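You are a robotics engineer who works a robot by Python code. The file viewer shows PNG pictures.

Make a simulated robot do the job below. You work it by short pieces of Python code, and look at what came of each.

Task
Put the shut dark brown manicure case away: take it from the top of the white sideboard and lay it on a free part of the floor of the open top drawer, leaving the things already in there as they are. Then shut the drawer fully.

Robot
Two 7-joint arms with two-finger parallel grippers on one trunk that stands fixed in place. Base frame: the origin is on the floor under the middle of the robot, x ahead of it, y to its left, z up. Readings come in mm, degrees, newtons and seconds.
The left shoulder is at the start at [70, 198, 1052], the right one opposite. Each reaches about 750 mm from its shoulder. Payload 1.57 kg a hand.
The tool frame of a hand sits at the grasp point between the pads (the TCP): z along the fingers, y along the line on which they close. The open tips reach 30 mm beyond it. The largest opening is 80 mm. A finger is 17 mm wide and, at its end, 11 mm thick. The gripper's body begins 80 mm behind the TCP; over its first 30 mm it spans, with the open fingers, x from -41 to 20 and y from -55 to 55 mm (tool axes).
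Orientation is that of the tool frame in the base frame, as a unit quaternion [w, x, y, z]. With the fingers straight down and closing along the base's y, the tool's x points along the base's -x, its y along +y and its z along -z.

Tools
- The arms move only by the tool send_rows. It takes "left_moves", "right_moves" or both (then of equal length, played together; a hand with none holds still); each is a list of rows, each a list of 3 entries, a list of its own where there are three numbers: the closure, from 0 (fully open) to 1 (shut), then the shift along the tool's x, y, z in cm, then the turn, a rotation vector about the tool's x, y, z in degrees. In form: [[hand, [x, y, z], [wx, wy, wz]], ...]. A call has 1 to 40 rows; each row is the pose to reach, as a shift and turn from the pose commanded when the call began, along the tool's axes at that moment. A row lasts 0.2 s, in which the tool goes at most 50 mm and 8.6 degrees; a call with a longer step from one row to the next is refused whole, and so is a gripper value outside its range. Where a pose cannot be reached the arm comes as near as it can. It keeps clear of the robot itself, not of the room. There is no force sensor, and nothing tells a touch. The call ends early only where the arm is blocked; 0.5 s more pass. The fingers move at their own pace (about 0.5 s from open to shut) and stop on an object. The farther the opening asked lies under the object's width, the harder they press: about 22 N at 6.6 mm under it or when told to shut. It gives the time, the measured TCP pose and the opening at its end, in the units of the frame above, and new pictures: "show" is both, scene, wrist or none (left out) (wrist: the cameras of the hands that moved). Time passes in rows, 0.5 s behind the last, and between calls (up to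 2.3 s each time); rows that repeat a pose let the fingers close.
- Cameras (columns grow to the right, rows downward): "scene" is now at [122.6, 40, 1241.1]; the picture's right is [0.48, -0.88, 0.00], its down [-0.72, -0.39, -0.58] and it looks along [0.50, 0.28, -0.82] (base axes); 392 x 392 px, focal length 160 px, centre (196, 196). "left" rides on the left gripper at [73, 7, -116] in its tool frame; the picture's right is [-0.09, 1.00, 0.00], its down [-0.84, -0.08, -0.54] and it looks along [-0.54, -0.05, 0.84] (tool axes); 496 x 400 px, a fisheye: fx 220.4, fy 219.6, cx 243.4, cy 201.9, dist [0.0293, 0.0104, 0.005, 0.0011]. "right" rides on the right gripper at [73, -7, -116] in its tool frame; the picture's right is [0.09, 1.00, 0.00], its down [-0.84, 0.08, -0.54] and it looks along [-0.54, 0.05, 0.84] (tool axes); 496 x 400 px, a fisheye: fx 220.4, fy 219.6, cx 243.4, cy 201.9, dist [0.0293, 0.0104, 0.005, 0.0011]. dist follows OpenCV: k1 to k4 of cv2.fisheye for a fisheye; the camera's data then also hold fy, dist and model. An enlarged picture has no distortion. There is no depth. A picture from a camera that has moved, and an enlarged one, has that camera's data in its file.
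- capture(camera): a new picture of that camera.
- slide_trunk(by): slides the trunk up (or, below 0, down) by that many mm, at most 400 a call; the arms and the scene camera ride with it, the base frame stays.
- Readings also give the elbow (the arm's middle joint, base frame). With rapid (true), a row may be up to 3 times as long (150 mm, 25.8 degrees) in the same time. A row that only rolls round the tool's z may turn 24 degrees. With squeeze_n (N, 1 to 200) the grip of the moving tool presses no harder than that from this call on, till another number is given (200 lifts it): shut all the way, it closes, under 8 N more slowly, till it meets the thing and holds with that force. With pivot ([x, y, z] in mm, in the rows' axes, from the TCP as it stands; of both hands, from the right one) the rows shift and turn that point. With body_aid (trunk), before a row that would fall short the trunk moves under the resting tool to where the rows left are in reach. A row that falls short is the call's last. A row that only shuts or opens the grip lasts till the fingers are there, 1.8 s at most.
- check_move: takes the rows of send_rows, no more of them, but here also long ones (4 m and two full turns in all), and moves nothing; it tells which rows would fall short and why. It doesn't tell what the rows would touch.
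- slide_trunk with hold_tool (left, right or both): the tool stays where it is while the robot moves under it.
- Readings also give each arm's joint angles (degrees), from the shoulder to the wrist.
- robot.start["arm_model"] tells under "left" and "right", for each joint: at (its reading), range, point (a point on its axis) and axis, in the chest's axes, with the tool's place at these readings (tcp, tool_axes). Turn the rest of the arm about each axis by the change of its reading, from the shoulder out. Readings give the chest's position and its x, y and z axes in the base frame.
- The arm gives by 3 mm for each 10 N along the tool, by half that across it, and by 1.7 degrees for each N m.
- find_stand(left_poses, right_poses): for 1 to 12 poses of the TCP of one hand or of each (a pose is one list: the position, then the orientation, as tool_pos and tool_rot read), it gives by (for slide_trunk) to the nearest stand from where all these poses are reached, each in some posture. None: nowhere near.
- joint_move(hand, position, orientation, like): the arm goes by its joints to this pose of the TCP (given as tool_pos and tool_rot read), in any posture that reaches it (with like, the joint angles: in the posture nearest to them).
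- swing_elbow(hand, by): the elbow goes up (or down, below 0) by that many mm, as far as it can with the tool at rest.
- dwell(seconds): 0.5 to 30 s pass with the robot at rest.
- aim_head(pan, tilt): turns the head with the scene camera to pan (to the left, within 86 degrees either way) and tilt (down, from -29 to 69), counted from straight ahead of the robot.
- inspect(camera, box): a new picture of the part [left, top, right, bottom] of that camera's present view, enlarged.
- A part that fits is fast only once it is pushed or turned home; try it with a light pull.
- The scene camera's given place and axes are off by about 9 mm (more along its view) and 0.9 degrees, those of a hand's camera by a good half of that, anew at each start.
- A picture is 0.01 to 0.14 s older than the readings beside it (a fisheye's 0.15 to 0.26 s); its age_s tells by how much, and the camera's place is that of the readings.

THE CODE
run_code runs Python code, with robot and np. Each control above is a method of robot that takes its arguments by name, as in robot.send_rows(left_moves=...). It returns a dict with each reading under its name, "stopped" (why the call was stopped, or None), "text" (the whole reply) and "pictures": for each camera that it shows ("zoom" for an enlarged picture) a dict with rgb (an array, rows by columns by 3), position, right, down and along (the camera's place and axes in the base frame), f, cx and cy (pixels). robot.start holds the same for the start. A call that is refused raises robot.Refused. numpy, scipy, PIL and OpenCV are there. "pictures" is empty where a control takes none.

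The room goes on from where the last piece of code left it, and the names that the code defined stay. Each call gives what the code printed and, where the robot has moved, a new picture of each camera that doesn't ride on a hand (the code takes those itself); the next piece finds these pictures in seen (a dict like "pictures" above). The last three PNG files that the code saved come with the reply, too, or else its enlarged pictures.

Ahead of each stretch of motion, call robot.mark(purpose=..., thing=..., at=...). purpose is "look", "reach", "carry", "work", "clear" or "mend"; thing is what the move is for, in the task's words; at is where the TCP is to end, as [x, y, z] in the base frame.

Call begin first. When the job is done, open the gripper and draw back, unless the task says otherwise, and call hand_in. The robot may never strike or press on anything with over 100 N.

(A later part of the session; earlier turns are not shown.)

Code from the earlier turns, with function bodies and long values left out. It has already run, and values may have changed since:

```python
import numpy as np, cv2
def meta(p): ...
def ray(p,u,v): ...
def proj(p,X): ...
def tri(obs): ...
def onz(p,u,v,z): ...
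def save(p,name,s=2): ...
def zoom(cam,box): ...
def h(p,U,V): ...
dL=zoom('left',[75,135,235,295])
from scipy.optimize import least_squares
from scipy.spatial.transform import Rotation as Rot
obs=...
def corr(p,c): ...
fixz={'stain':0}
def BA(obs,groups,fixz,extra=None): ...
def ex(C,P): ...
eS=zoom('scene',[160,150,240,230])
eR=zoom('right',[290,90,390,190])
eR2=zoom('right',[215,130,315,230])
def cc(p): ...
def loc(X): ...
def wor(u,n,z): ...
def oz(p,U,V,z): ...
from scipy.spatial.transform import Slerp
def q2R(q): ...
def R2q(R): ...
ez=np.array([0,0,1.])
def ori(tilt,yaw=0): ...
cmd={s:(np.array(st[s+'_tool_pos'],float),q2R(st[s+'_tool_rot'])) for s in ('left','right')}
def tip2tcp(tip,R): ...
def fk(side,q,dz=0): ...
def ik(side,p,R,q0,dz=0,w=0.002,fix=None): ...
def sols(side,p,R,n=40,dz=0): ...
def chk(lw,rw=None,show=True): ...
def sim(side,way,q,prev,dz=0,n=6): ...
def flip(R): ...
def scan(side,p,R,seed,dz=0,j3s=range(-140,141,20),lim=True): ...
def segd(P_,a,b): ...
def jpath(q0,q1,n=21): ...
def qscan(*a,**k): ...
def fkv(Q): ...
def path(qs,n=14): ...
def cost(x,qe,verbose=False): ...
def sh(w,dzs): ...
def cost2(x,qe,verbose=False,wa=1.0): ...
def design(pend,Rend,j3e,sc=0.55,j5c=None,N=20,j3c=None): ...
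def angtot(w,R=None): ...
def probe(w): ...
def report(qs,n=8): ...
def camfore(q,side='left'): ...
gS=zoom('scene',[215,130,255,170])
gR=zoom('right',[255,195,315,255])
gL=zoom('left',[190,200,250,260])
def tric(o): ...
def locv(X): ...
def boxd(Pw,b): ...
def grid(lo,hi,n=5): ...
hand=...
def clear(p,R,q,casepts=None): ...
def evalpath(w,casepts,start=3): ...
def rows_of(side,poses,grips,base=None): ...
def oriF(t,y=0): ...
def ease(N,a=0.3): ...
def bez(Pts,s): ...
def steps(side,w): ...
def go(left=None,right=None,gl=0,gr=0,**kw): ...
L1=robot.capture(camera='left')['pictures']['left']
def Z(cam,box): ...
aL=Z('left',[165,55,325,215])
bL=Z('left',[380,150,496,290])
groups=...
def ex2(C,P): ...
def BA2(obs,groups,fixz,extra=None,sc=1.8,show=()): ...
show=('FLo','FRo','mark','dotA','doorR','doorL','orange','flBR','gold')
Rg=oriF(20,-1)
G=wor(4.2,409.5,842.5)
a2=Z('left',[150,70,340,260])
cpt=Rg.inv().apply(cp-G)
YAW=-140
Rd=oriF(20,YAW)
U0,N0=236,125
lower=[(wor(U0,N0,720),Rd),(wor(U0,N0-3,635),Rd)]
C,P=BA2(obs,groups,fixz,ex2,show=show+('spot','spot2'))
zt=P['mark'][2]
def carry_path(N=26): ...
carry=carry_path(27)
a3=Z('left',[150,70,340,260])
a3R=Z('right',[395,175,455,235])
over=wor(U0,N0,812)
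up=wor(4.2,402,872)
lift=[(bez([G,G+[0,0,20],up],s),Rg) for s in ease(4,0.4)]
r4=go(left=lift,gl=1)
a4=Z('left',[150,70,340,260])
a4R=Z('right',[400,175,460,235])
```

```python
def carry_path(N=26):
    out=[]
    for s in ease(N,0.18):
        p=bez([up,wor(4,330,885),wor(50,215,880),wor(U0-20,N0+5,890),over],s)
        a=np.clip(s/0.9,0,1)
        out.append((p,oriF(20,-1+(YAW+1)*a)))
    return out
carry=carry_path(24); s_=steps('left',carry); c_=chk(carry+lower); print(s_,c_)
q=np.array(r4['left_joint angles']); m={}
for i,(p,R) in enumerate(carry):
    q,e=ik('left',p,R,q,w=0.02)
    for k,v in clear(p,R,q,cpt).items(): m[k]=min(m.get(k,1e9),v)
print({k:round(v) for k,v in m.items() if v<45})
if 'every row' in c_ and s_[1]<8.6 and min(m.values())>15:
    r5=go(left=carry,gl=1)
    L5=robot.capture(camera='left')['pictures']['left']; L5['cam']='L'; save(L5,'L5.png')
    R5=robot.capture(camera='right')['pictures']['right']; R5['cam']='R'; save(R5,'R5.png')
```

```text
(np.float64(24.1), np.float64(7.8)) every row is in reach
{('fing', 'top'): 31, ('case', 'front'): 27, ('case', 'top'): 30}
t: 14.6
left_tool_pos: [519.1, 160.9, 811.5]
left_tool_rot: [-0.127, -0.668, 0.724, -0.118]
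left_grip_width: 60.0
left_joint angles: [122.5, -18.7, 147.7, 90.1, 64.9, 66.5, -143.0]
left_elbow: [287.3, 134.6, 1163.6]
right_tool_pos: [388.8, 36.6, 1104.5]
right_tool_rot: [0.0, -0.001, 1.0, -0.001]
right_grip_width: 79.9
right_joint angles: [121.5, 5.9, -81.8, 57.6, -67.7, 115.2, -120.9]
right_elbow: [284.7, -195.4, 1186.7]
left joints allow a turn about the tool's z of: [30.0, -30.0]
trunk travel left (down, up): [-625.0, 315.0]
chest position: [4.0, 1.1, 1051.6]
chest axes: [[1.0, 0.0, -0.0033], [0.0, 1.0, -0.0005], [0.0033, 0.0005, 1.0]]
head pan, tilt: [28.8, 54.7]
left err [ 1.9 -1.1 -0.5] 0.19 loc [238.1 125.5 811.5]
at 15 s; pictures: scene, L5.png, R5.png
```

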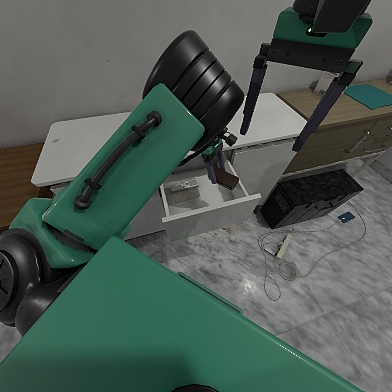

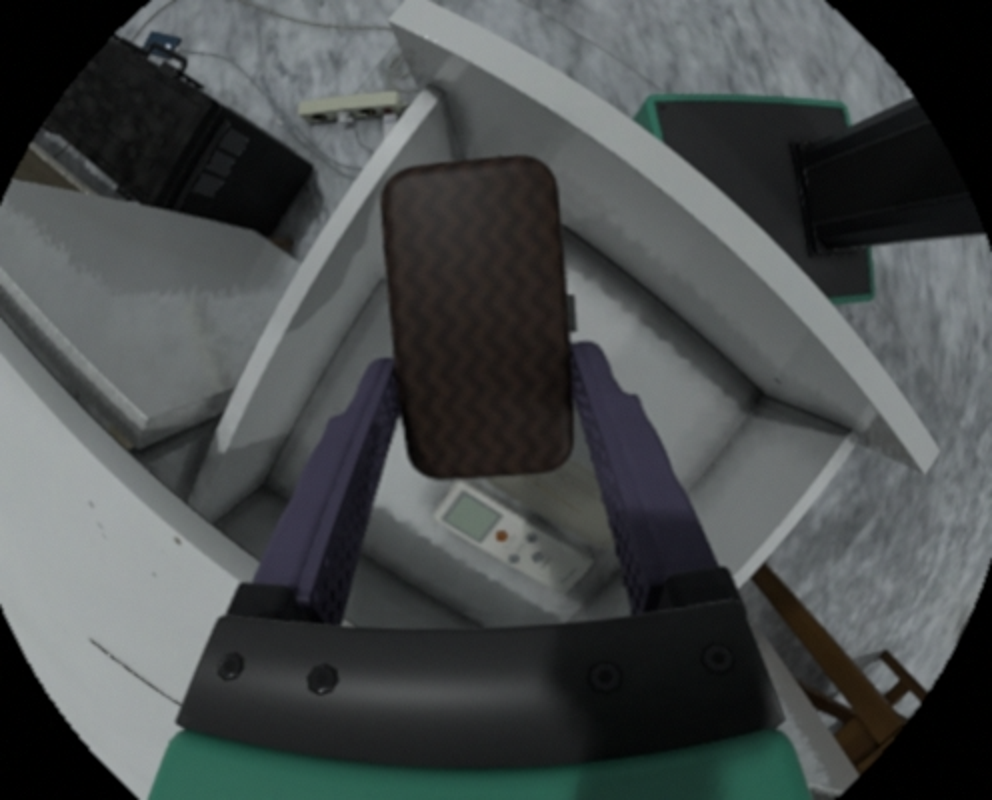

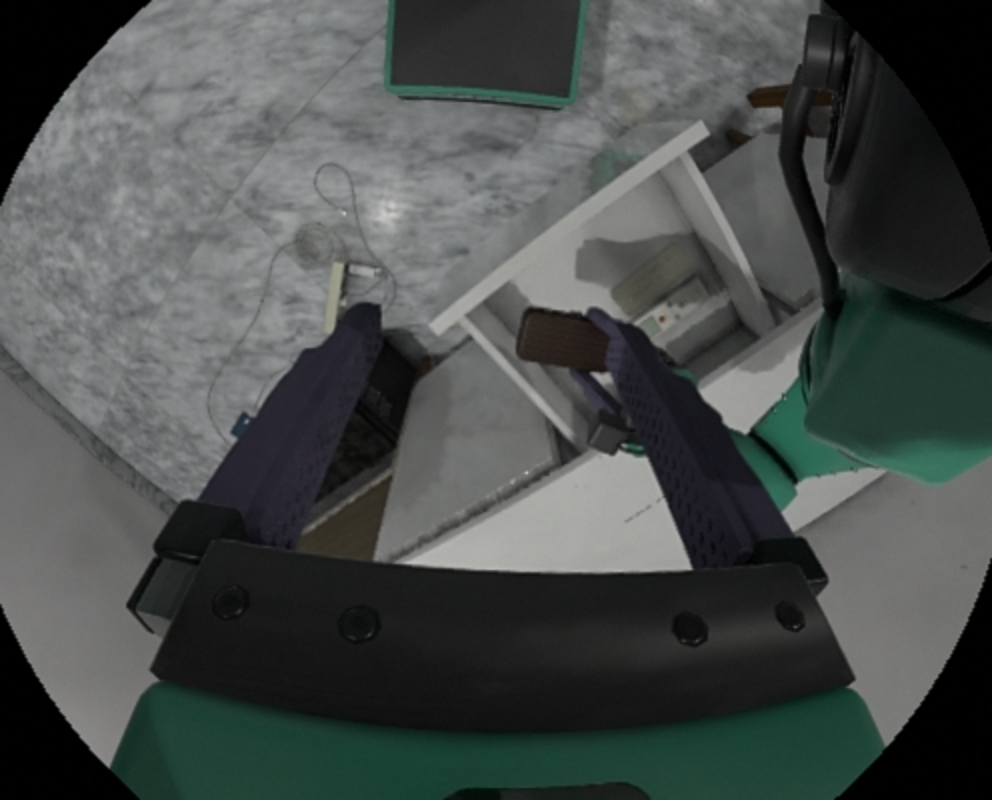

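```python
f1=Z('left',[190,200,330,340]); f2=Z('left',[330,150,480,300]); f3=Z('left',[30,170,170,310])
for n,c in (('f1',f1),('f2',f2),('f3',f3)): save(c,n+'.png')
```

```text
at 15 s; pictures: f1.png, f2.png, f3.png
```

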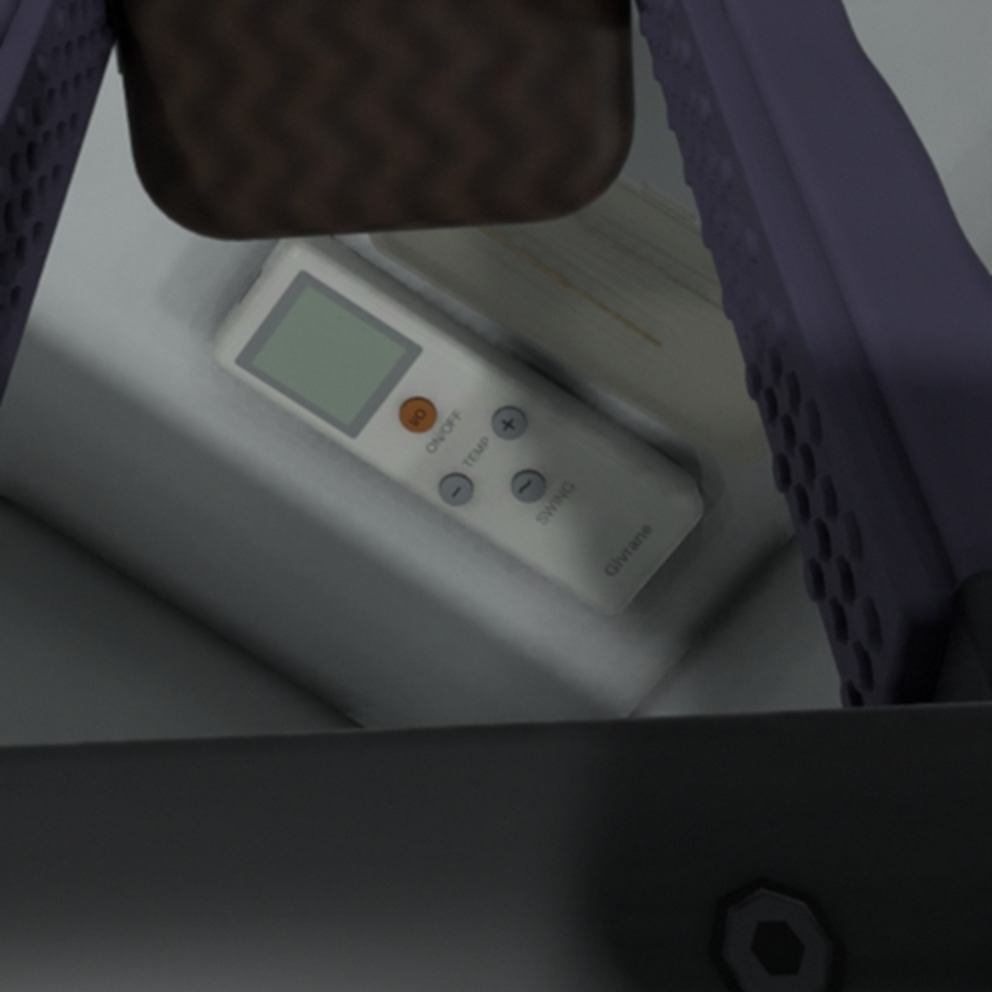

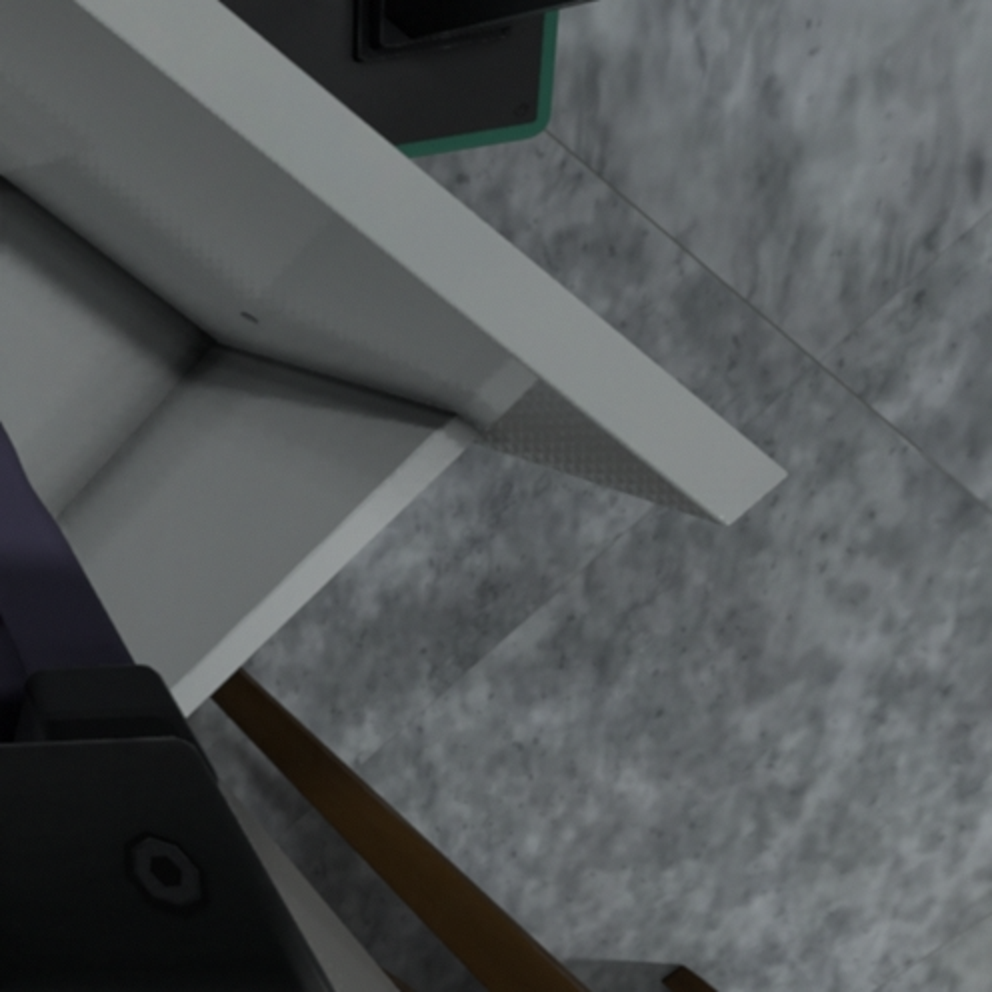

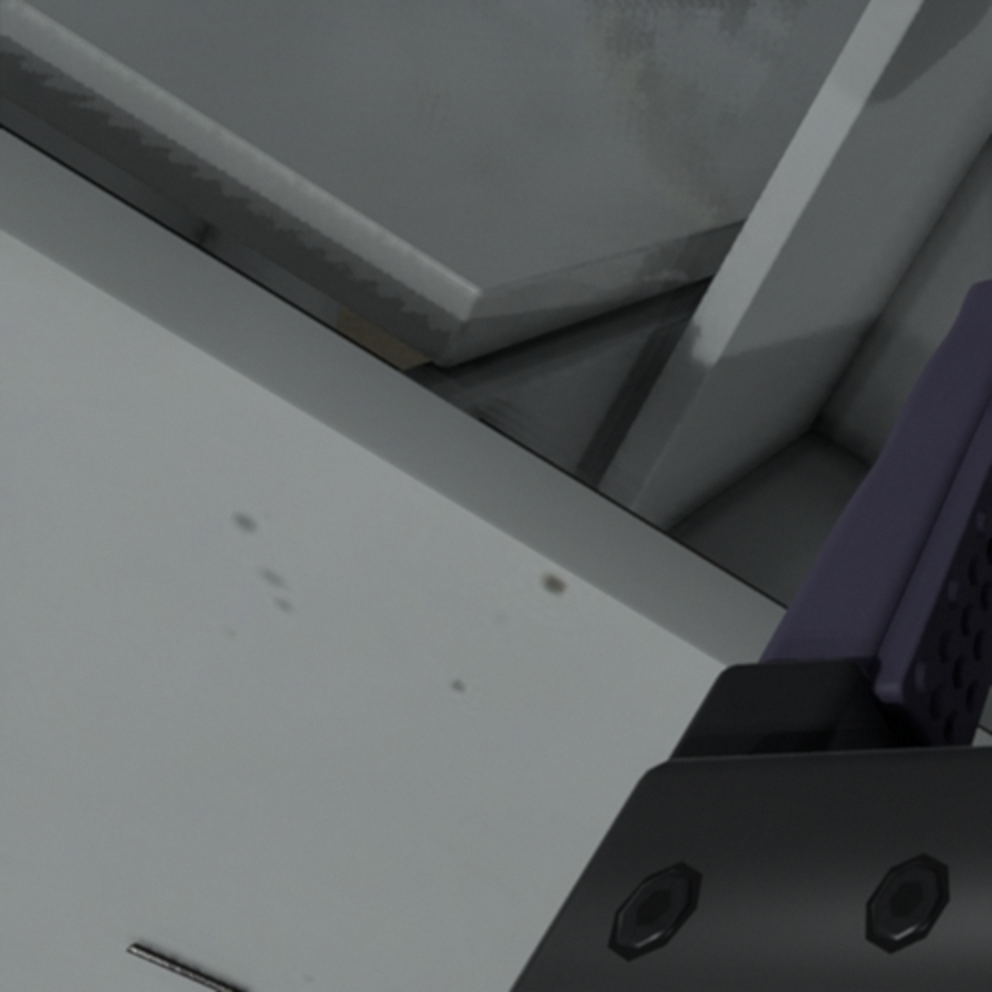

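```python
obs['orange'].append(h(f1,418,414)); obs['plus'].append(h(f1,509,422)); obs['swing'].append(h(f1,528,486)); obs['minus'].append(h(f1,456,488))
obs['FLo'].append(h(f2,789,475)); obs['FLi'].append(h(f2,728,525)); obs['dotB'].append(h(f3,554,583)); obs['dotC'].append(h(f3,244,522))
obs['doorR'].append(h(f3,480,292)); obs['flBR']+=[h(f3,813,428),h(gR,645,265)]; obs['FRi'].append(h(L5,388,22))
obs['ntip']=[h(f1,661,345),h(eR,362,538),h(eS,204,449)]
obs['flFL']=[h(f2,215,343)]; obs['flFR']=[h(dL,358,538)]; obs['flBL']=[h(eR,689,721)]
init={'flFL':wor(31,17,602),'flFR':wor(344,17,602),'flBL':wor(31,350,602)}
for c in (aL,bL,L1): c['view']='1'
a2['view']='2'
for c in (f1,f2,f3,L5): c['view']='5'
def corr2(p,C):
    q=corr(p,C[p['cam']])
    return corr(q,C[p['view']]) if 'view' in p else q
def BA3(obs,groups,fixz,extra,views,show=(),sc=1.5):
    names=list(obs); X0=np.array([init[k] if k in init else tri(obs[k])[0] for k in names]); keys=list('SLR')+views; n=6*len(keys)
    sig=np.vstack([np.array([[4.5,4.5,8,.52,.52,.52],[3,3,4.5,.3,.3,.3],[3,3,4.5,.3,.3,.3]])*sc]+[[1.3,1.3,1.0,.15,.15,.15]]*len(views))
    def un(x): return dict(zip(keys,x[:n].reshape(-1,6))),dict(zip(names,x[n:].reshape(-1,3)))
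    def res(x):
        C,P=un(x); r=list((x[:n].reshape(-1,6)/sig).ravel()); cache={}
        for k in names:
            for p,u,v in obs[k]:
                if id(p) not in cache: cache[id(p)]=corr2(p,C)
                r+=list((proj(cache[id(p)],P[k])-[u,v])/(2.0 if k[:2]=='fl' or k[:4] in('door','spot') else 0.8))
        for g in groups:
            z=np.array([P[k][2] for k in g]); r+=list((z-z.mean())/0.5)
        for k,z in fixz.items(): r.append((P[k][2]-z)/0.5)
        r+=list(extra(C,P))
        return np.array(r)
    s=least_squares(res,np.r_[np.zeros(n),X0.ravel()],x_scale='jac',loss='soft_l1',f_scale=2)
    C,P=un(s.x); print({k:np.round(v,2).tolist() for k,v in C.items()},'cost',round(s.cost,1))
    print({k:loc(P[k]).tolist() for k in show})
    return C,P
def ex3(C,P):
    r=ex2(C,P); e=P['FRi']-P['FLi']; e=e/np.linalg.norm(e); n_=np.cross(ez,e)
    r+=[(P['flFL']-P['FLi'])@n_/1.0,(P['flFR']-P['FLi'])@n_/1.0,(P['flFL']-P['flBL'])@e/1.0,(P['flFR']-P['flBR'])@e/1.0,(P['flBL']-P['flBR'])@n_/1.0,(P['flFL']+P['flFR']-P['FLi']-P['FRi'])@e/2]
    return r
groups3=groups+[['flBR','flBL','flFL','flFR']]
show=('FLo','FLi','FRo','FRi','mark','dotB','doorR','doorL','orange','gold','ntip','flBR','flBL','flFL','flFR')
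C,P=BA3(obs,groups3,fixz,ex3,['1','2','5'],show); print(np.round(ex3(C,P),1))
def cc(p): return corr2(p,C)
zt=P['mark'][2]
print('top edge',[loc(oz(*a,zt)).tolist() for a in ((f3,0,228),(f3,725,668),(bL,0,335),(bL,992,288))])
print('reading noise? chest',r5['chest axes'])
```

```text
{'S': [2.25, -0.01, -13.6, -0.92, 0.31, -0.47], 'L': [-0.09, -5.02, 3.1, 0.17, -0.29, -0.42], 'R': [-4.81, 5.09, 10.95, -0.53, -0.39, 0.09], '1': [-0.51, 0.06, 1.2, 0.03, -0.15, -0.05], '2': [0.97, 1.28, -0.2, -0.04, 0.04, -0.02], '5': [-0.4, 0.14, -0.43, 0.13, -0.23, -0.05]} cost 34.7
{'FLo': [4.5, -0.7, 763.3], 'FLi': [4.2, 15.8, 762.9], 'FRo': [371.9, -0.4, 763.3], 'FRi': [371.9, 17.2, 763.1], 'mark': [-36.6, 450.8, 808.2], 'dotB': [312.7, 249.7, 808.2], 'doorR': [378.7, 246.4, 761.0], 'doorL': [-1.0, 249.5, 762.0], 'orange': [147.1, 247.3, 618.9], 'gold': [170.4, 199.7, 600.3], 'ntip': [100.0, 196.5, 602.7], 'flBR': [344.8, 353.6, 597.5], 'flBL': [29.9, 352.8, 597.5], 'flFL': [30.8, 16.4, 597.5], 'flFR': [346.0, 17.7, 597.5]}
[ 0.4 -0.3  0.1  0.   0.3 -1.4  0.4 -0.2 -1.2 -0.7 -1.2 -0.3 -0.1  1.3
  0.8  2.2  0.5  0.7 -0.4 -0.   0.3  0.3]
top edge [[417.7, 245.8, 808.2], [279.6, 246.2, 808.2], [-120.3, 245.4, 808.2], [482.6, 244.5, 808.2]]
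reading noise? chest [[1.0, 0.0, -0.0033], [0.0, 1.0, -0.0005], [0.0033, 0.0005, 1.0]]
at 15 s; pictures: none, as the robot has not moved
```

```python
put=wor(236,123,631.8)
ss=list(ease(12,0.35))
low=[(over+(put-over)*s,Rd) for s in ss]
s_=steps('left',low); c_=chk(low); print(s_,c_,[round(p[2],1) for p,_ in low])
boxes={'front':([4,0,562],[372,17,763]),'top':([-410,245,790],[800,645,808]),'wallR':([345,17,590],[357,350,740]),'wallL':([19,17,590],[31,350,740]),'needle':([55,163,598],[195,222,612]),'remote':([52,224,598],[198,272,620])}
q=np.array(r5['left_joint angles']); m={}
for i,(p,R) in enumerate(low):
    q,e=ik('left',p,R,q,w=0.02)
    for k,v in clear(p,R,q,cpt).items(): m[k]=min(m.get(k,1e9),v)
print({k:round(v) for k,v in m.items() if v<45})
if 'every row' in c_ and min(m.values())>14:
    robot.mark(purpose='carry',thing='dark brown manicure case',at=put.round().tolist())
    r6=go(left=low,gl=1)
    L6=robot.capture(camera='left')['pictures']['left']; L6['cam']='L'; save(L6,'L6.png')
    a6=Z('left',[150,70,340,260]); save(a6,'a6.png')
    a6R=Z('right',[240,115,330,205]); save(a6R,'a6R.png')
```

```text
(np.float64(23.1), np.float64(0.0)) every row is in reach [np.float64(810.9), np.float64(804.2), np.float64(789.3), np.float64(768.0), np.float64(744.9), np.float64(721.8), np.float64(698.7), np.float64(675.7), np.float64(654.4), np.float64(639.5), np.float64(632.9), np.float64(631.8)]
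{('body', 'top'): 17, ('cam', 'front'): 45, ('case', 'front'): 21, ('case', 'wallR'): 30, ('case', 'needle'): 30, ('wrist', 'top'): 30, ('fore', 'top'): 35}
t: 17.4
left_tool_pos: [518.6, 160.3, 631.6]
left_tool_rot: [-0.129, -0.667, 0.724, -0.118]
left_grip_width: 59.9
left_joint angles: [89.6, -15.3, 143.1, 69.5, 81.4, 57.3, -148.3]
left_elbow: [314.3, 149.5, 1027.8]
right_tool_pos: [388.2, 38.2, 1106.1]
right_tool_rot: [0.0, -0.001, 1.0, -0.001]
right_grip_width: 79.9
right_joint angles: [121.4, 5.9, -81.8, 57.6, -67.7, 115.2, -120.9]
right_elbow: [284.7, -195.4, 1186.7]
left joints allow a turn about the tool's z of: [20.0, -320.0]
trunk travel left (down, up): [-625.0, 315.0]
chest position: [2.6, 0.2, 1051.5]
chest axes: [[1.0, 0.0, -0.0024], [0.0, 1.0, -0.0002], [0.0024, 0.0002, 1.0]]
head pan, tilt: [28.8, 54.7]
left err [ 2.8 -0.3 -0.2] 0.17 loc [238.2 124.8 631.6]
at 17 s; pictures: scene, L6.png, a6.png, a6R.png
```

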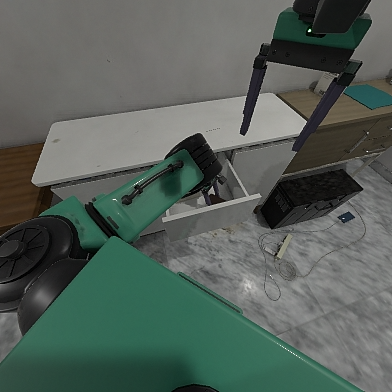

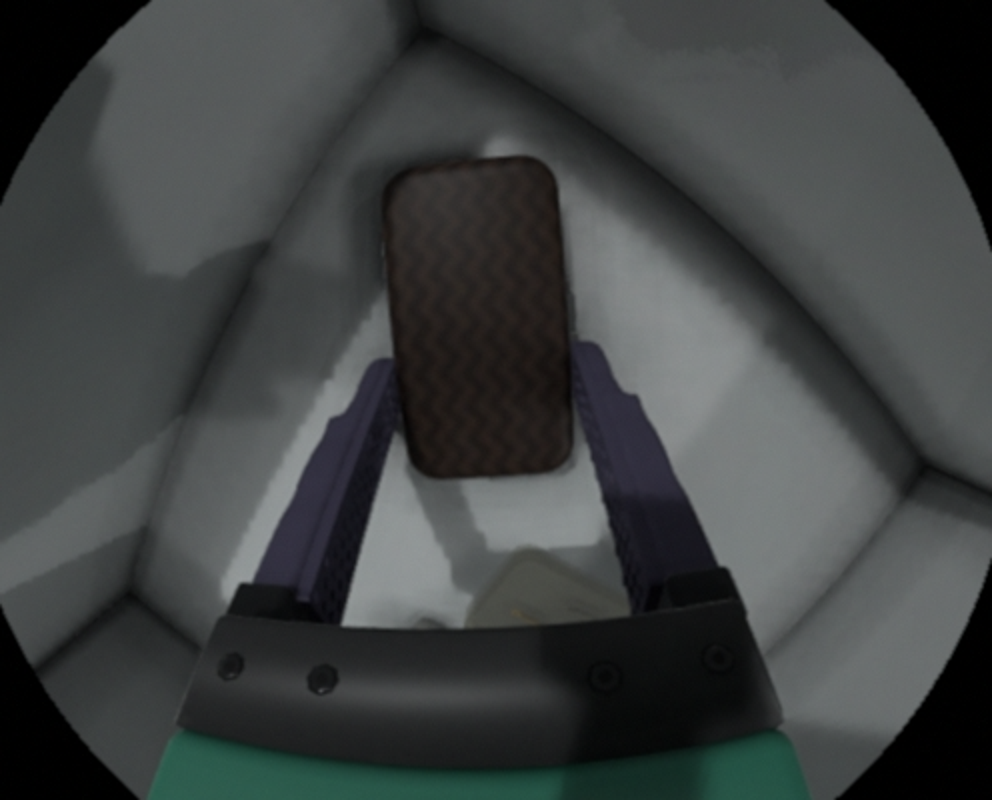

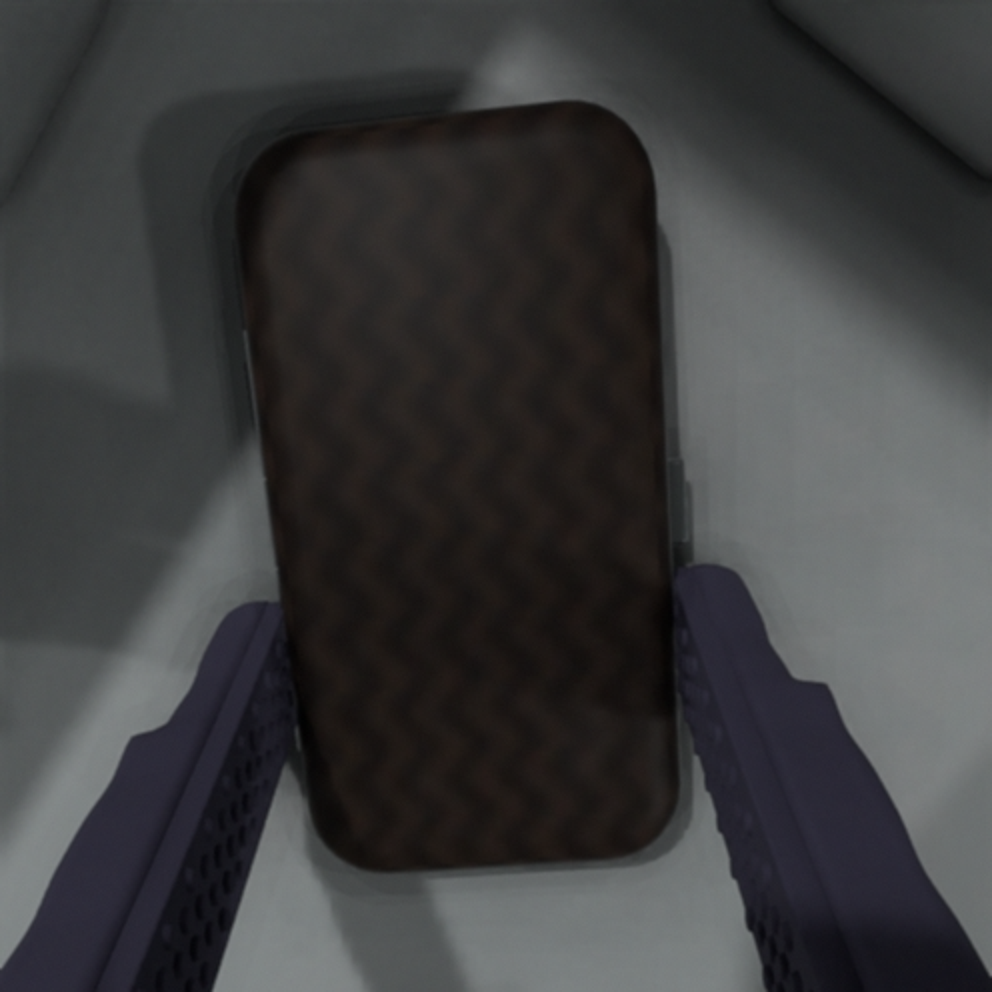

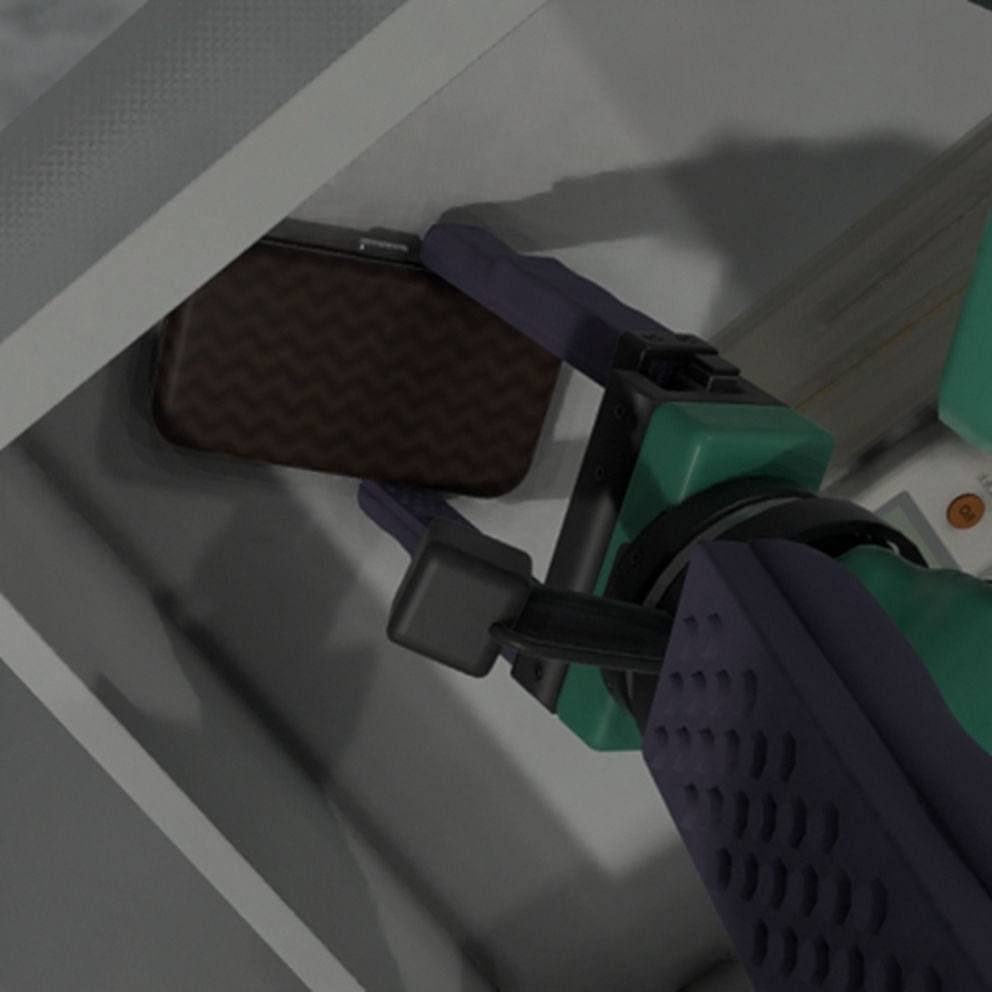

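```python
def lead2tcp(pt,R): return pt-R.apply([-8.5,0,30])
park=(wor(70,230,900),oriF(20,-105))
outw=[(wor(236,124,720),Rd),(wor(232,126,800),Rd),(wor(170,160,870),oriF(20,-130)),park,park,park,park]
print(chk(outw))
for u in (200,240,280):
  for t0,y0,t1,y1 in ((50,0,55,-5),(50,0,60,0),(50,0,60,-8),(55,5,65,5),(45,0,58,-15)):
    Ra,Rb=ori(t0,y0),ori(t1,y1); Rm=ori((t0+t1)/2,(y0+y1)/2)
    rw=[(lead2tcp(wor(u,-110,950),ori(20,-25)),ori(20,-25)),(lead2tcp(wor(u,-70,800),ori(42,-8)),ori(42,-8))]+[(lead2tcp(wor(u,-25,742),Ra),Ra)]*2+[(lead2tcp(wor(u,120,742),Rm),Rm),(lead2tcp(wor(u,245,742),Rb),Rb),(lead2tcp(wor(u,258,742),Rb),Rb)]
    print(u,t0,y0,t1,y1,chk(outw,rw)[:170])
```

```text
every row is in reach
200 50 0 55 -5 right hand would fall short: row 1, 7 (row 1: the arm would meet the other arm; short by 88.0 mm and 16.0 degrees; the last pose is in reach with the trunk moved by -150.
200 50 0 60 0 right hand would fall short: row 1, 7 (row 1: the arm would meet the other arm; short by 88.0 mm and 16.0 degrees; the last pose is in reach with the trunk moved by -150.
200 50 0 60 -8 right hand would fall short: row 1, 7 (row 1: the arm would meet the other arm; short by 88.0 mm and 16.0 degrees; the last pose is in reach with the trunk moved by -250.
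200 55 5 65 5 right hand would fall short: row 1, 7 (row 1: the arm would meet the other arm; short by 88.0 mm and 16.0 degrees; the last pose is in reach with the trunk moved by -150.
200 45 0 58 -15 right hand would fall short: row 1, 6, 7 (row 1: the arm would meet the other arm; short by 88.0 mm and 16.0 degrees; the last pose is in reach with the trunk moved by -2
240 50 0 55 -5 right hand would fall short: row 7 (row 7: joint 2, 7 at its end (1 is at the shoulder); short by 4.0 mm and 0.0 degrees; the last pose is in reach with the trunk moved b
240 50 0 60 0 right hand would fall short: row 7 (row 7: joint 7 at its end (1 is at the shoulder); short by 13.0 mm and 0.0 degrees; the last pose is in reach with the trunk moved by 
240 50 0 60 -8 every row is in reach
240 55 5 65 5 right hand would fall short: row 7 (row 7: joint 2 at its end (1 is at the shoulder); short by 6.0 mm and 0.0 degrees; the last pose is in reach with the trunk moved by -
240 45 0 58 -15 right hand would fall short: row 7 (row 7: the arm would meet the robot's body; short by 11.0 mm and 0.0 degrees; the last pose is in reach with the trunk moved by -150.0
280 50 0 55 -5 right hand would fall short: row 6, 7 (row 6: joint 7 at its end (1 is at the shoulder); short by 6.0 mm and 0.0 degrees; the last pose is in reach with the trunk moved b
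280 50 0 60 0 right hand would fall short: row 6, 7 (row 6: joint 2, 3 at its end (1 is at the shoulder); short by 12.0 mm and 0.0 degrees; the last pose is in reach with the trunk mov
280 50 0 60 -8 right hand would fall short: row 7 (row 7: joint 7 at its end (1 is at the shoulder); short by 4.0 mm and 0.0 degrees; the last pose is in reach with the trunk moved by -
280 55 5 65 5 right hand would fall short: row 7 (row 7: the arm would meet the robot's body; short by 10.0 mm and 0.0 degrees; another posture of the arm reaches the last pose)
280 45 0 58 -15 right hand would fall short: row 7 (row 7: joint 2 at its end (1 is at the shoulder); short by 6.0 mm and 0.0 degrees; the last pose is in reach with the trunk moved by -
at 17 s; pictures: scene
```

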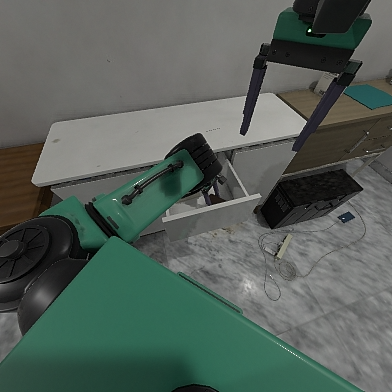

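```python
import re
outw=[(wor(236,124,720),Rd),(wor(232,126,800),Rd),(wor(170,160,870),oriF(20,-130))]+[park]*10
for u in (215,235):
  for t1,y1 in ((60,-4),(60,-10),(66,0),(66,-6),(66,-12),(72,0),(72,-8)):
    t0,y0=50,0
    Ra,Rb=ori(t0,y0),ori(t1,y1); Rm=ori((t0+t1)/2,(y0+y1)/2)
    rw=[cmd['right']]*3+[(lead2tcp(wor(u,-90,950),ori(20,-25)),ori(20,-25)),(lead2tcp(wor(u,-60,800),ori(42,-8)),ori(42,-8)),(lead2tcp(wor(u,-25,746),Ra),Ra),(lead2tcp(wor(u,120,746),Rm),Rm)]+[(lead2tcp(wor(u,n,746),Rb),Rb) for n in (240,250,256,262,268,274)]
    print(u,t1,y1,chk(outw,rw)[:150])
```

```text
215 60 -4 right hand would fall short: row 11, 12, 13 (row 11: the arm would meet the robot's body; short by 6.0 mm and 0.0 degrees; the last pose is in reach w
215 60 -10 right hand would fall short: row 10, 11, 12, 13 (row 10: the arm would meet the robot's body; short by 5.0 mm and 0.0 degrees; the last pose is in rea
215 66 0 right hand would fall short: row 11, 12, 13 (row 11: the arm would meet the robot's body; short by 4.0 mm and 0.0 degrees; the last pose is in reach w
215 66 -6 right hand would fall short: row 10, 11, 12, 13 (row 10: the arm would meet the robot's body; short by 5.0 mm and 0.0 degrees; the last pose is in rea
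215 66 -12 right hand would fall short: row 9, 10, 11, 12, 13 (row 9: the arm would meet the robot's body; short by 5.0 mm and 0.0 degrees; the last pose is in r
215 72 0 right hand would fall short: row 12, 13 (row 12: the arm would meet the robot's body; short by 6.0 mm and 0.0 degrees; the last pose is in reach with 
215 72 -8 right hand would fall short: row 7, 8, 9, 10, 11, 12, 13 (row 7: joint 5 at its end (1 is at the shoulder); short by 22.0 mm and 2.0 degrees; the last
235 60 -4 right hand would fall short: row 12, 13 (row 12: the arm is stretched; short by 8.0 mm and 0.0 degrees; the last pose is in reach with the trunk moved
235 60 -10 right hand would fall short: row 11, 12, 13 (row 11: the arm would meet the robot's body; short by 6.0 mm and 0.0 degrees; the last pose is in reach w
235 66 0 right hand would fall short: row 11, 12, 13 (row 11: joint 2 at its end (1 is at the shoulder); short by 5.0 mm and 0.0 degrees; the last pose is in r
235 66 -6 right hand would fall short: row 11, 12, 13 (row 11: the arm would meet the robot's body; short by 7.0 mm and 0.0 degrees; the last pose is in reach w
235 66 -12 right hand would fall short: row 10, 11, 12, 13 (row 10: the arm would meet the robot's body; short by 6.0 mm and 0.0 degrees; the last pose is in rea
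235 72 0 right hand would fall short: row 12, 13 (row 12: the arm would meet the robot's body; short by 6.0 mm and 0.0 degrees; the last pose is in reach with 
235 72 -8 right hand would fall short: row 8, 9, 10, 11, 12, 13 (row 8: joint 5 at its end (1 is at the shoulder); short by 115.0 mm and 12.0 degrees; the last
at 17 s; pictures: scene
```

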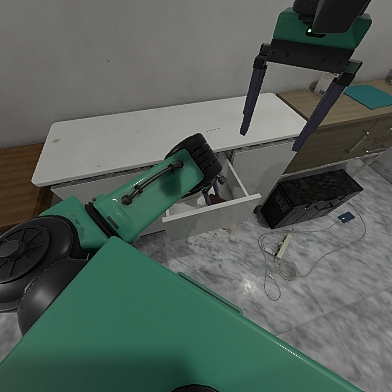

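```python
UP,ZP=235,746
Ra,Rb=ori(50,0),ori(60,-4)
prep=lead2tcp(wor(UP,-25,ZP),Ra)
NL,NR,D=18,17,11
outp=[]
for s in ease(NL,0.22):
    p=bez([put,wor(236,123,760),wor(238,123,870),wor(200,135,890),park[0]],s)
    a=np.clip((s-0.5)/0.5,0,1); a=a*a*(3-2*a)
    outp.append((p,oriF(20,YAW+(-105-YAW)*a)))
slr=Slerp([0,1],Rot.concatenate([cmd['right'][1],Ra]))
rin=[(bez([cmd['right'][0],wor(UP+5,-75,900),prep],s),slr(s)) for s in ease(NR,0.25)]
N=D+NR
lw=outp+[outp[-1]]*(N-NL); rw=[cmd['right']]*D+rin
push=[(lead2tcp(wor(UP,120,ZP),ori(55,-2)),ori(55,-2)),(lead2tcp(wor(UP,256,ZP),Rb),Rb)]
s1,s2=steps('left',lw),steps('right',rw); c_=chk(lw+[lw[-1]]*2,rw+push); print(s1,s2,c_)
q=np.array(r6['left_joint angles']); m={}
for i,(p,R) in enumerate(outp):
    q,e=ik('left',p,R,q,w=0.02)
    for k,v in clear(p,R,q).items(): m[k]=min(m.get(k,1e9),v)
print({k:round(v) for k,v in m.items() if v<45})
hr=np.vstack([grid([-9,-13,0],[9,13,30]),hand['body'],hand['cam']*[1,-1,1]])
mr=min(boxd(p+R.apply(hr),boxes['front']).min() for p,R in rin); print('right to front',mr)
if 'every row' in c_ and min(m.values())>14 and max(s1[1],s2[1])<8.6 and mr>18:
    robot.mark(purpose='clear',thing='dark brown manicure case',at=park[0].round().tolist())
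    r7=go(left=[cmd['left']],gl=0)
    if r7['left_grip_width']>77:
        r8=go(left=lw[:D],right=None,gl=0) if False else None
        a7=Z('left',[150,70,340,260]); save(a7,'a7.png')
```

```text
(np.float64(33.9), np.float64(7.4)) (np.float64(30.3), np.float64(5.2)) every row is in reach
{('body', 'top'): 18, ('cam', 'front'): 45, ('wrist', 'top'): 31, ('fore', 'top'): 36}
right to front 24.678606195156693
t: 18.8
left_tool_pos: [519.5, 161.1, 630.9]
left_tool_rot: [-0.128, -0.667, 0.724, -0.118]
left_grip_width: 80.0
left_joint angles: [89.5, -15.3, 143.2, 69.4, 81.4, 57.0, -148.4]
left_elbow: [317.1, 149.2, 1027.2]
right_tool_pos: [388.6, 38.3, 1106.1]
right_tool_rot: [0.0, -0.001, 1.0, -0.001]
right_grip_width: 79.9
right_joint angles: [121.5, 5.9, -81.8, 57.6, -67.7, 115.2, -120.9]
right_elbow: [284.7, -195.4, 1186.7]
left joints allow a turn about the tool's z of: [20.0, -320.0]
trunk travel left (down, up): [-625.0, 315.0]
chest position: [4.1, -0.5, 1051.0]
chest axes: [[1.0, 0.0, -0.0031], [0.0, 1.0, -0.0004], [0.0031, 0.0004, 1.0]]
head pan, tilt: [28.8, 54.7]
left err [ 3.7  0.5 -0.9] 0.09 loc [238.3 126.  630.9]
at 19 s; pictures: scene, a7.png
```

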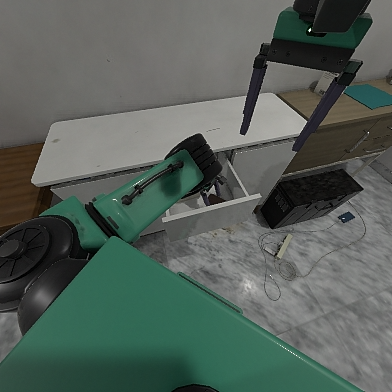

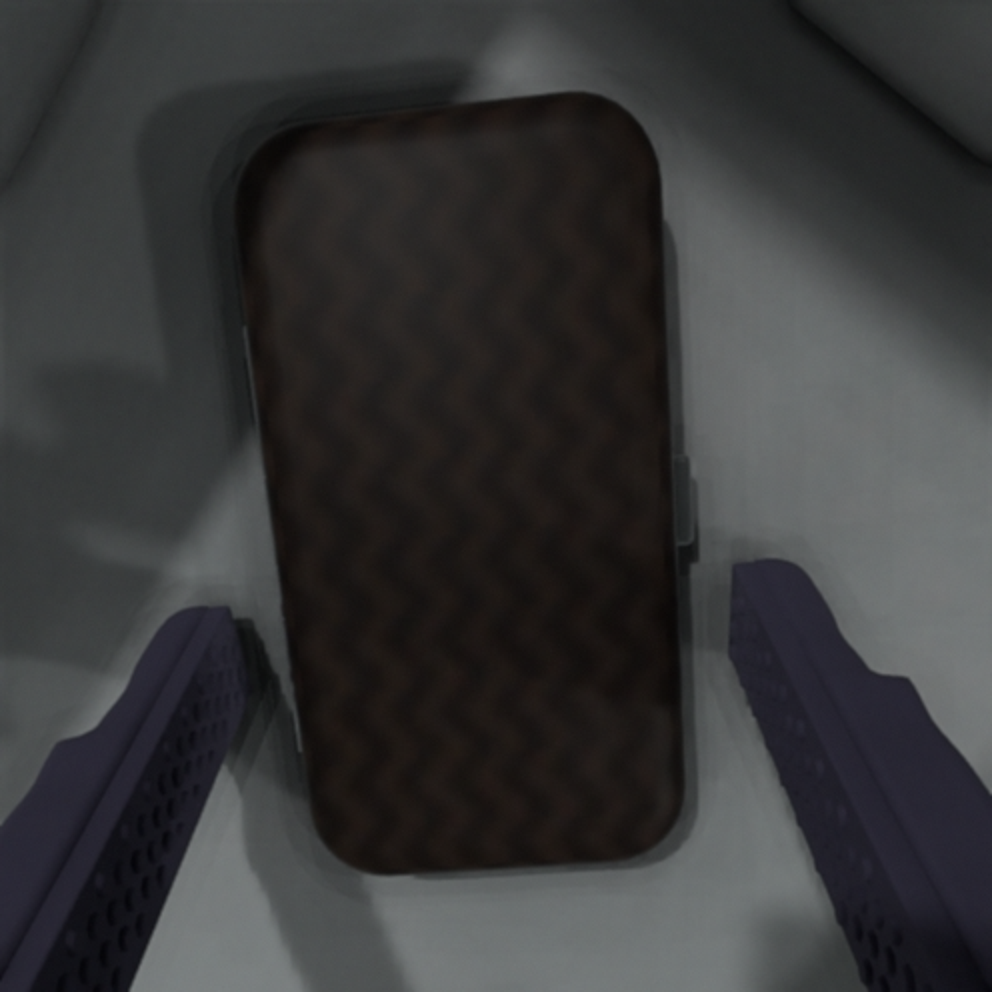

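```python
c_=chk(outp); print(c_)
if 'every row' in c_:
    robot.mark(purpose='clear',thing='dark brown manicure case',at=park[0].round().tolist())
    r8=go(left=outp,gl=0)
    L8=robot.capture(camera='left')['pictures']['left']; L8['cam']='L'; save(L8,'L8.png')
    d8=Z('right',[205,50,405,250]); save(d8,'d8.png')
```

```text
every row is in reach
t: 23.3
left_tool_pos: [476.0, 353.8, 899.2]
left_tool_rot: [0.085, 0.855, -0.489, 0.152]
left_grip_width: 80.0
left_joint angles: [130.6, -7.3, 124.5, 100.4, 66.0, 75.1, -135.3]
left_elbow: [270.8, 188.5, 1201.3]
right_tool_pos: [389.4, 38.3, 1103.8]
right_tool_rot: [0.0, -0.001, 1.0, -0.001]
right_grip_width: 79.9
right_joint angles: [121.4, 5.9, -81.8, 57.6, -67.7, 115.2, -121.0]
right_elbow: [284.7, -195.4, 1186.7]
left joints allow a turn about the tool's z of: [50.0, -310.0]
trunk travel left (down, up): [-625.0, 315.0]
chest position: [3.5, 0.9, 1051.6]
chest axes: [[1.0, 0.0, -0.0028], [0.0, 1.0, -0.0009], [0.0028, 0.0009, 1.0]]
head pan, tilt: [28.8, 54.7]
left err [ 2.7  0.3 -0.8] 0.33 loc [ 71.7 232.2 899.2]
at 23 s; pictures: scene, L8.png, d8.png
```

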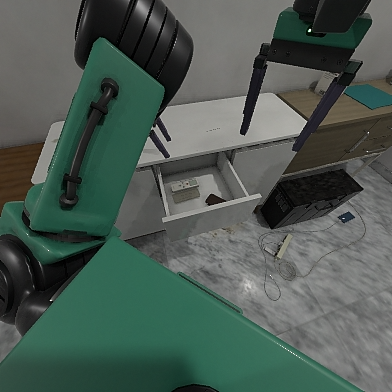

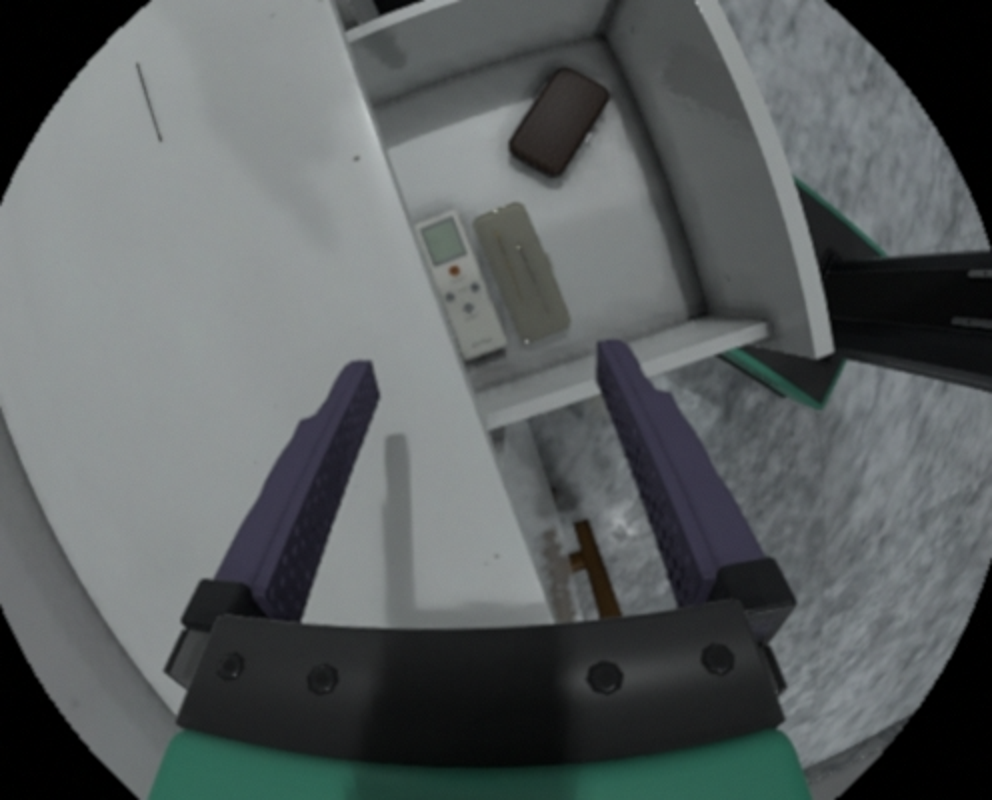

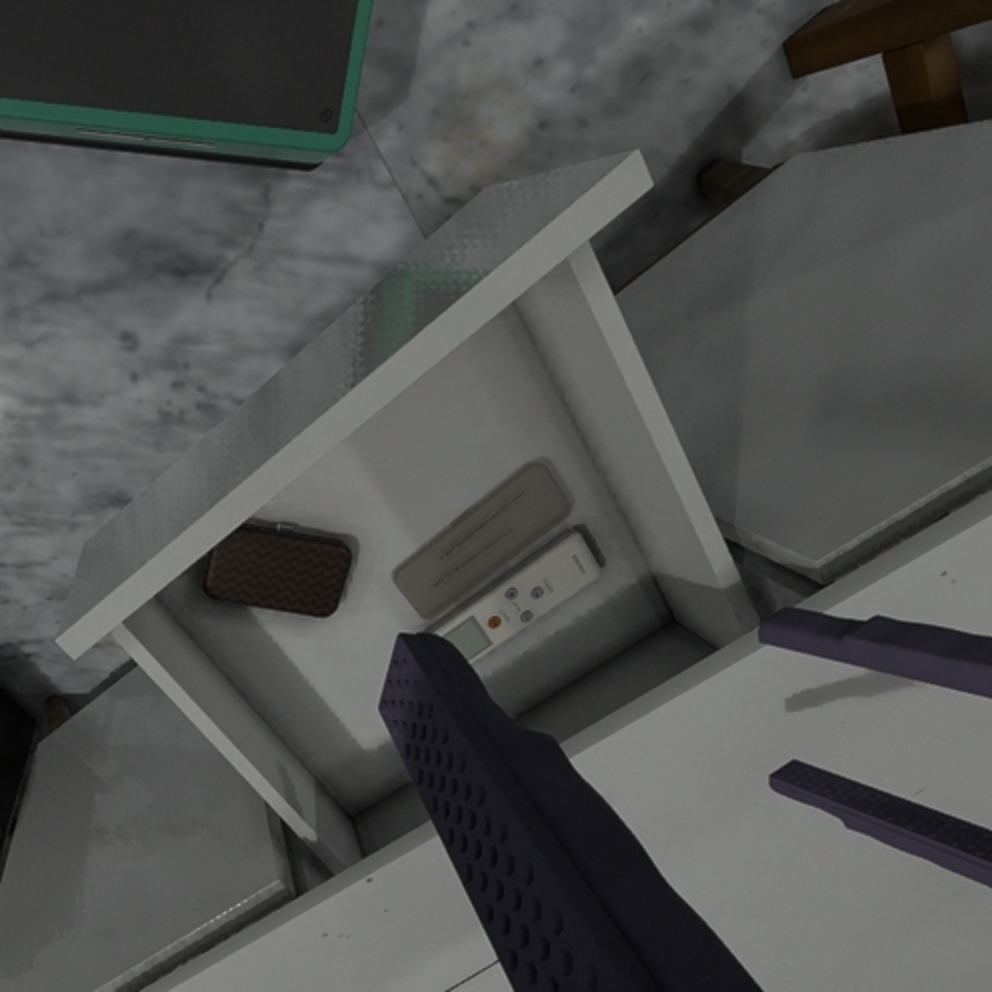

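```python
def pushpose(n):
    a=np.clip((n+25)/230,0,1); R=ori(50+10*a,-4*a); return (lead2tcp(wor(UP,n,ZP),R),R)
prep=pushpose(-14)
slr=Slerp([0,1],Rot.concatenate([cmd['right'][1],prep[1]]))
rin=[(bez([cmd['right'][0],wor(UP+3,-85,850),wor(UP,-85,765),prep[0]],s),slr(s)) for s in ease(15,0.25)]
mr=min(boxd(p+R.apply(hr),boxes['front']).min() for p,R in rin)
pw=[pushpose(-14+251*s) for s in ease(19,0.28)]
c_=chk(None,rin+pw+[pushpose(255)]); print(steps('right',rin+pw),mr,c_)
if 'every row' in c_ and mr>10:
    robot.mark(purpose='reach',thing='top drawer',at=prep[0].round().tolist())
    r9=go(right=rin,gr=[min(1,(i+1)/6) for i in range(len(rin))])
    if not r9['stopped']:
        b9=Z('scene',[190,170,260,240]); save(b9,'b9.png')
        R9=robot.capture(camera='right')['pictures']['right']; R9['cam']='R'; save(R9,'R9.png')
```

```text
(np.float64(54.2), np.float64(5.9)) 13.638410802672938 every row is in reach
Traceback (most recent call last):
  File "code43", line 12, in <module>
    r9=go(right=rin,gr=[min(1,(i+1)/6) for i in range(len(rin))])
  File "code26", line 6, in go
    r=robot.send_rows(**a,**kw); print(r['text'])
Refused: row 4 steps farther than a row can; nothing moved
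at 23 s; pictures: scene
```

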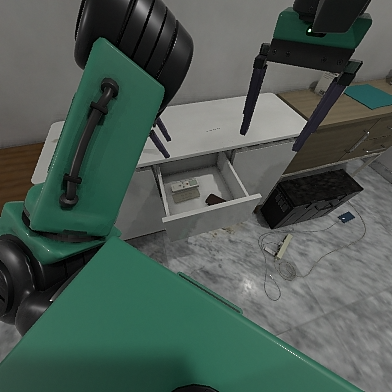

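```python
ctrl=[cmd['right'][0],wor(UP+3,-75,900),wor(UP,-85,790),prep[0]]
tt=np.linspace(0,1,400); PP=np.array([bez(ctrl,t) for t in tt]); LL=np.r_[0,np.cumsum(np.linalg.norm(np.diff(PP,axis=0),axis=1))]; LL/=LL[-1]
rin=[(bez(ctrl,np.interp(s,LL,tt)),slr(s)) for s in ease(16,0.28)]
mr=min(boxd(p+R.apply(hr),boxes['front']).min() for p,R in rin); s_=steps('right',rin+pw)
c_=chk(None,rin+pw+[pushpose(255)]); print(s_,mr,c_)
if 'every row' in c_ and mr>10 and s_[0]<49:
    robot.mark(purpose='reach',thing='top drawer',at=prep[0].round().tolist())
    r9=go(right=rin,gr=[min(1,(i+1)/6) for i in range(len(rin))])
    b9=Z('scene',[190,170,260,240]); save(b9,'b9.png')
    R9=robot.capture(camera='right')['pictures']['right']; R9['cam']='R'; save(R9,'R9.png')
```

```text
(np.float64(30.8), np.float64(5.8)) 13.638410802672938 every row is in reach
t: 27.7
left_tool_pos: [476.0, 353.3, 899.3]
left_tool_rot: [0.085, 0.855, -0.489, 0.152]
left_grip_width: 80.0
left_joint angles: [130.7, -7.4, 124.4, 100.3, 65.9, 75.3, -135.2]
left_elbow: [269.7, 192.3, 1202.1]
right_tool_pos: [398.2, 45.3, 760.9]
right_tool_rot: [0.393, -0.342, 0.838, 0.163]
right_grip_width: 0.0
right_joint angles: [86.5, 36.9, -110.4, 122.7, -155.2, 43.9, -107.6]
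right_elbow: [284.5, -325.6, 1028.0]
right joints allow a turn about the tool's z of: [360.0, -100.0]
trunk travel left (down, up): [-625.0, 315.0]
chest position: [2.1, -0.2, 1050.8]
chest axes: [[1.0, 0.0, -0.0026], [0.0, 1.0, -0.0005], [0.0026, 0.0005, 1.0]]
head pan, tilt: [28.8, 54.7]
right err [-0.2  1.5  2.4] 0.59 loc [233.7 -41.7 760.9]
at 28 s; pictures: scene, b9.png, R9.png
```

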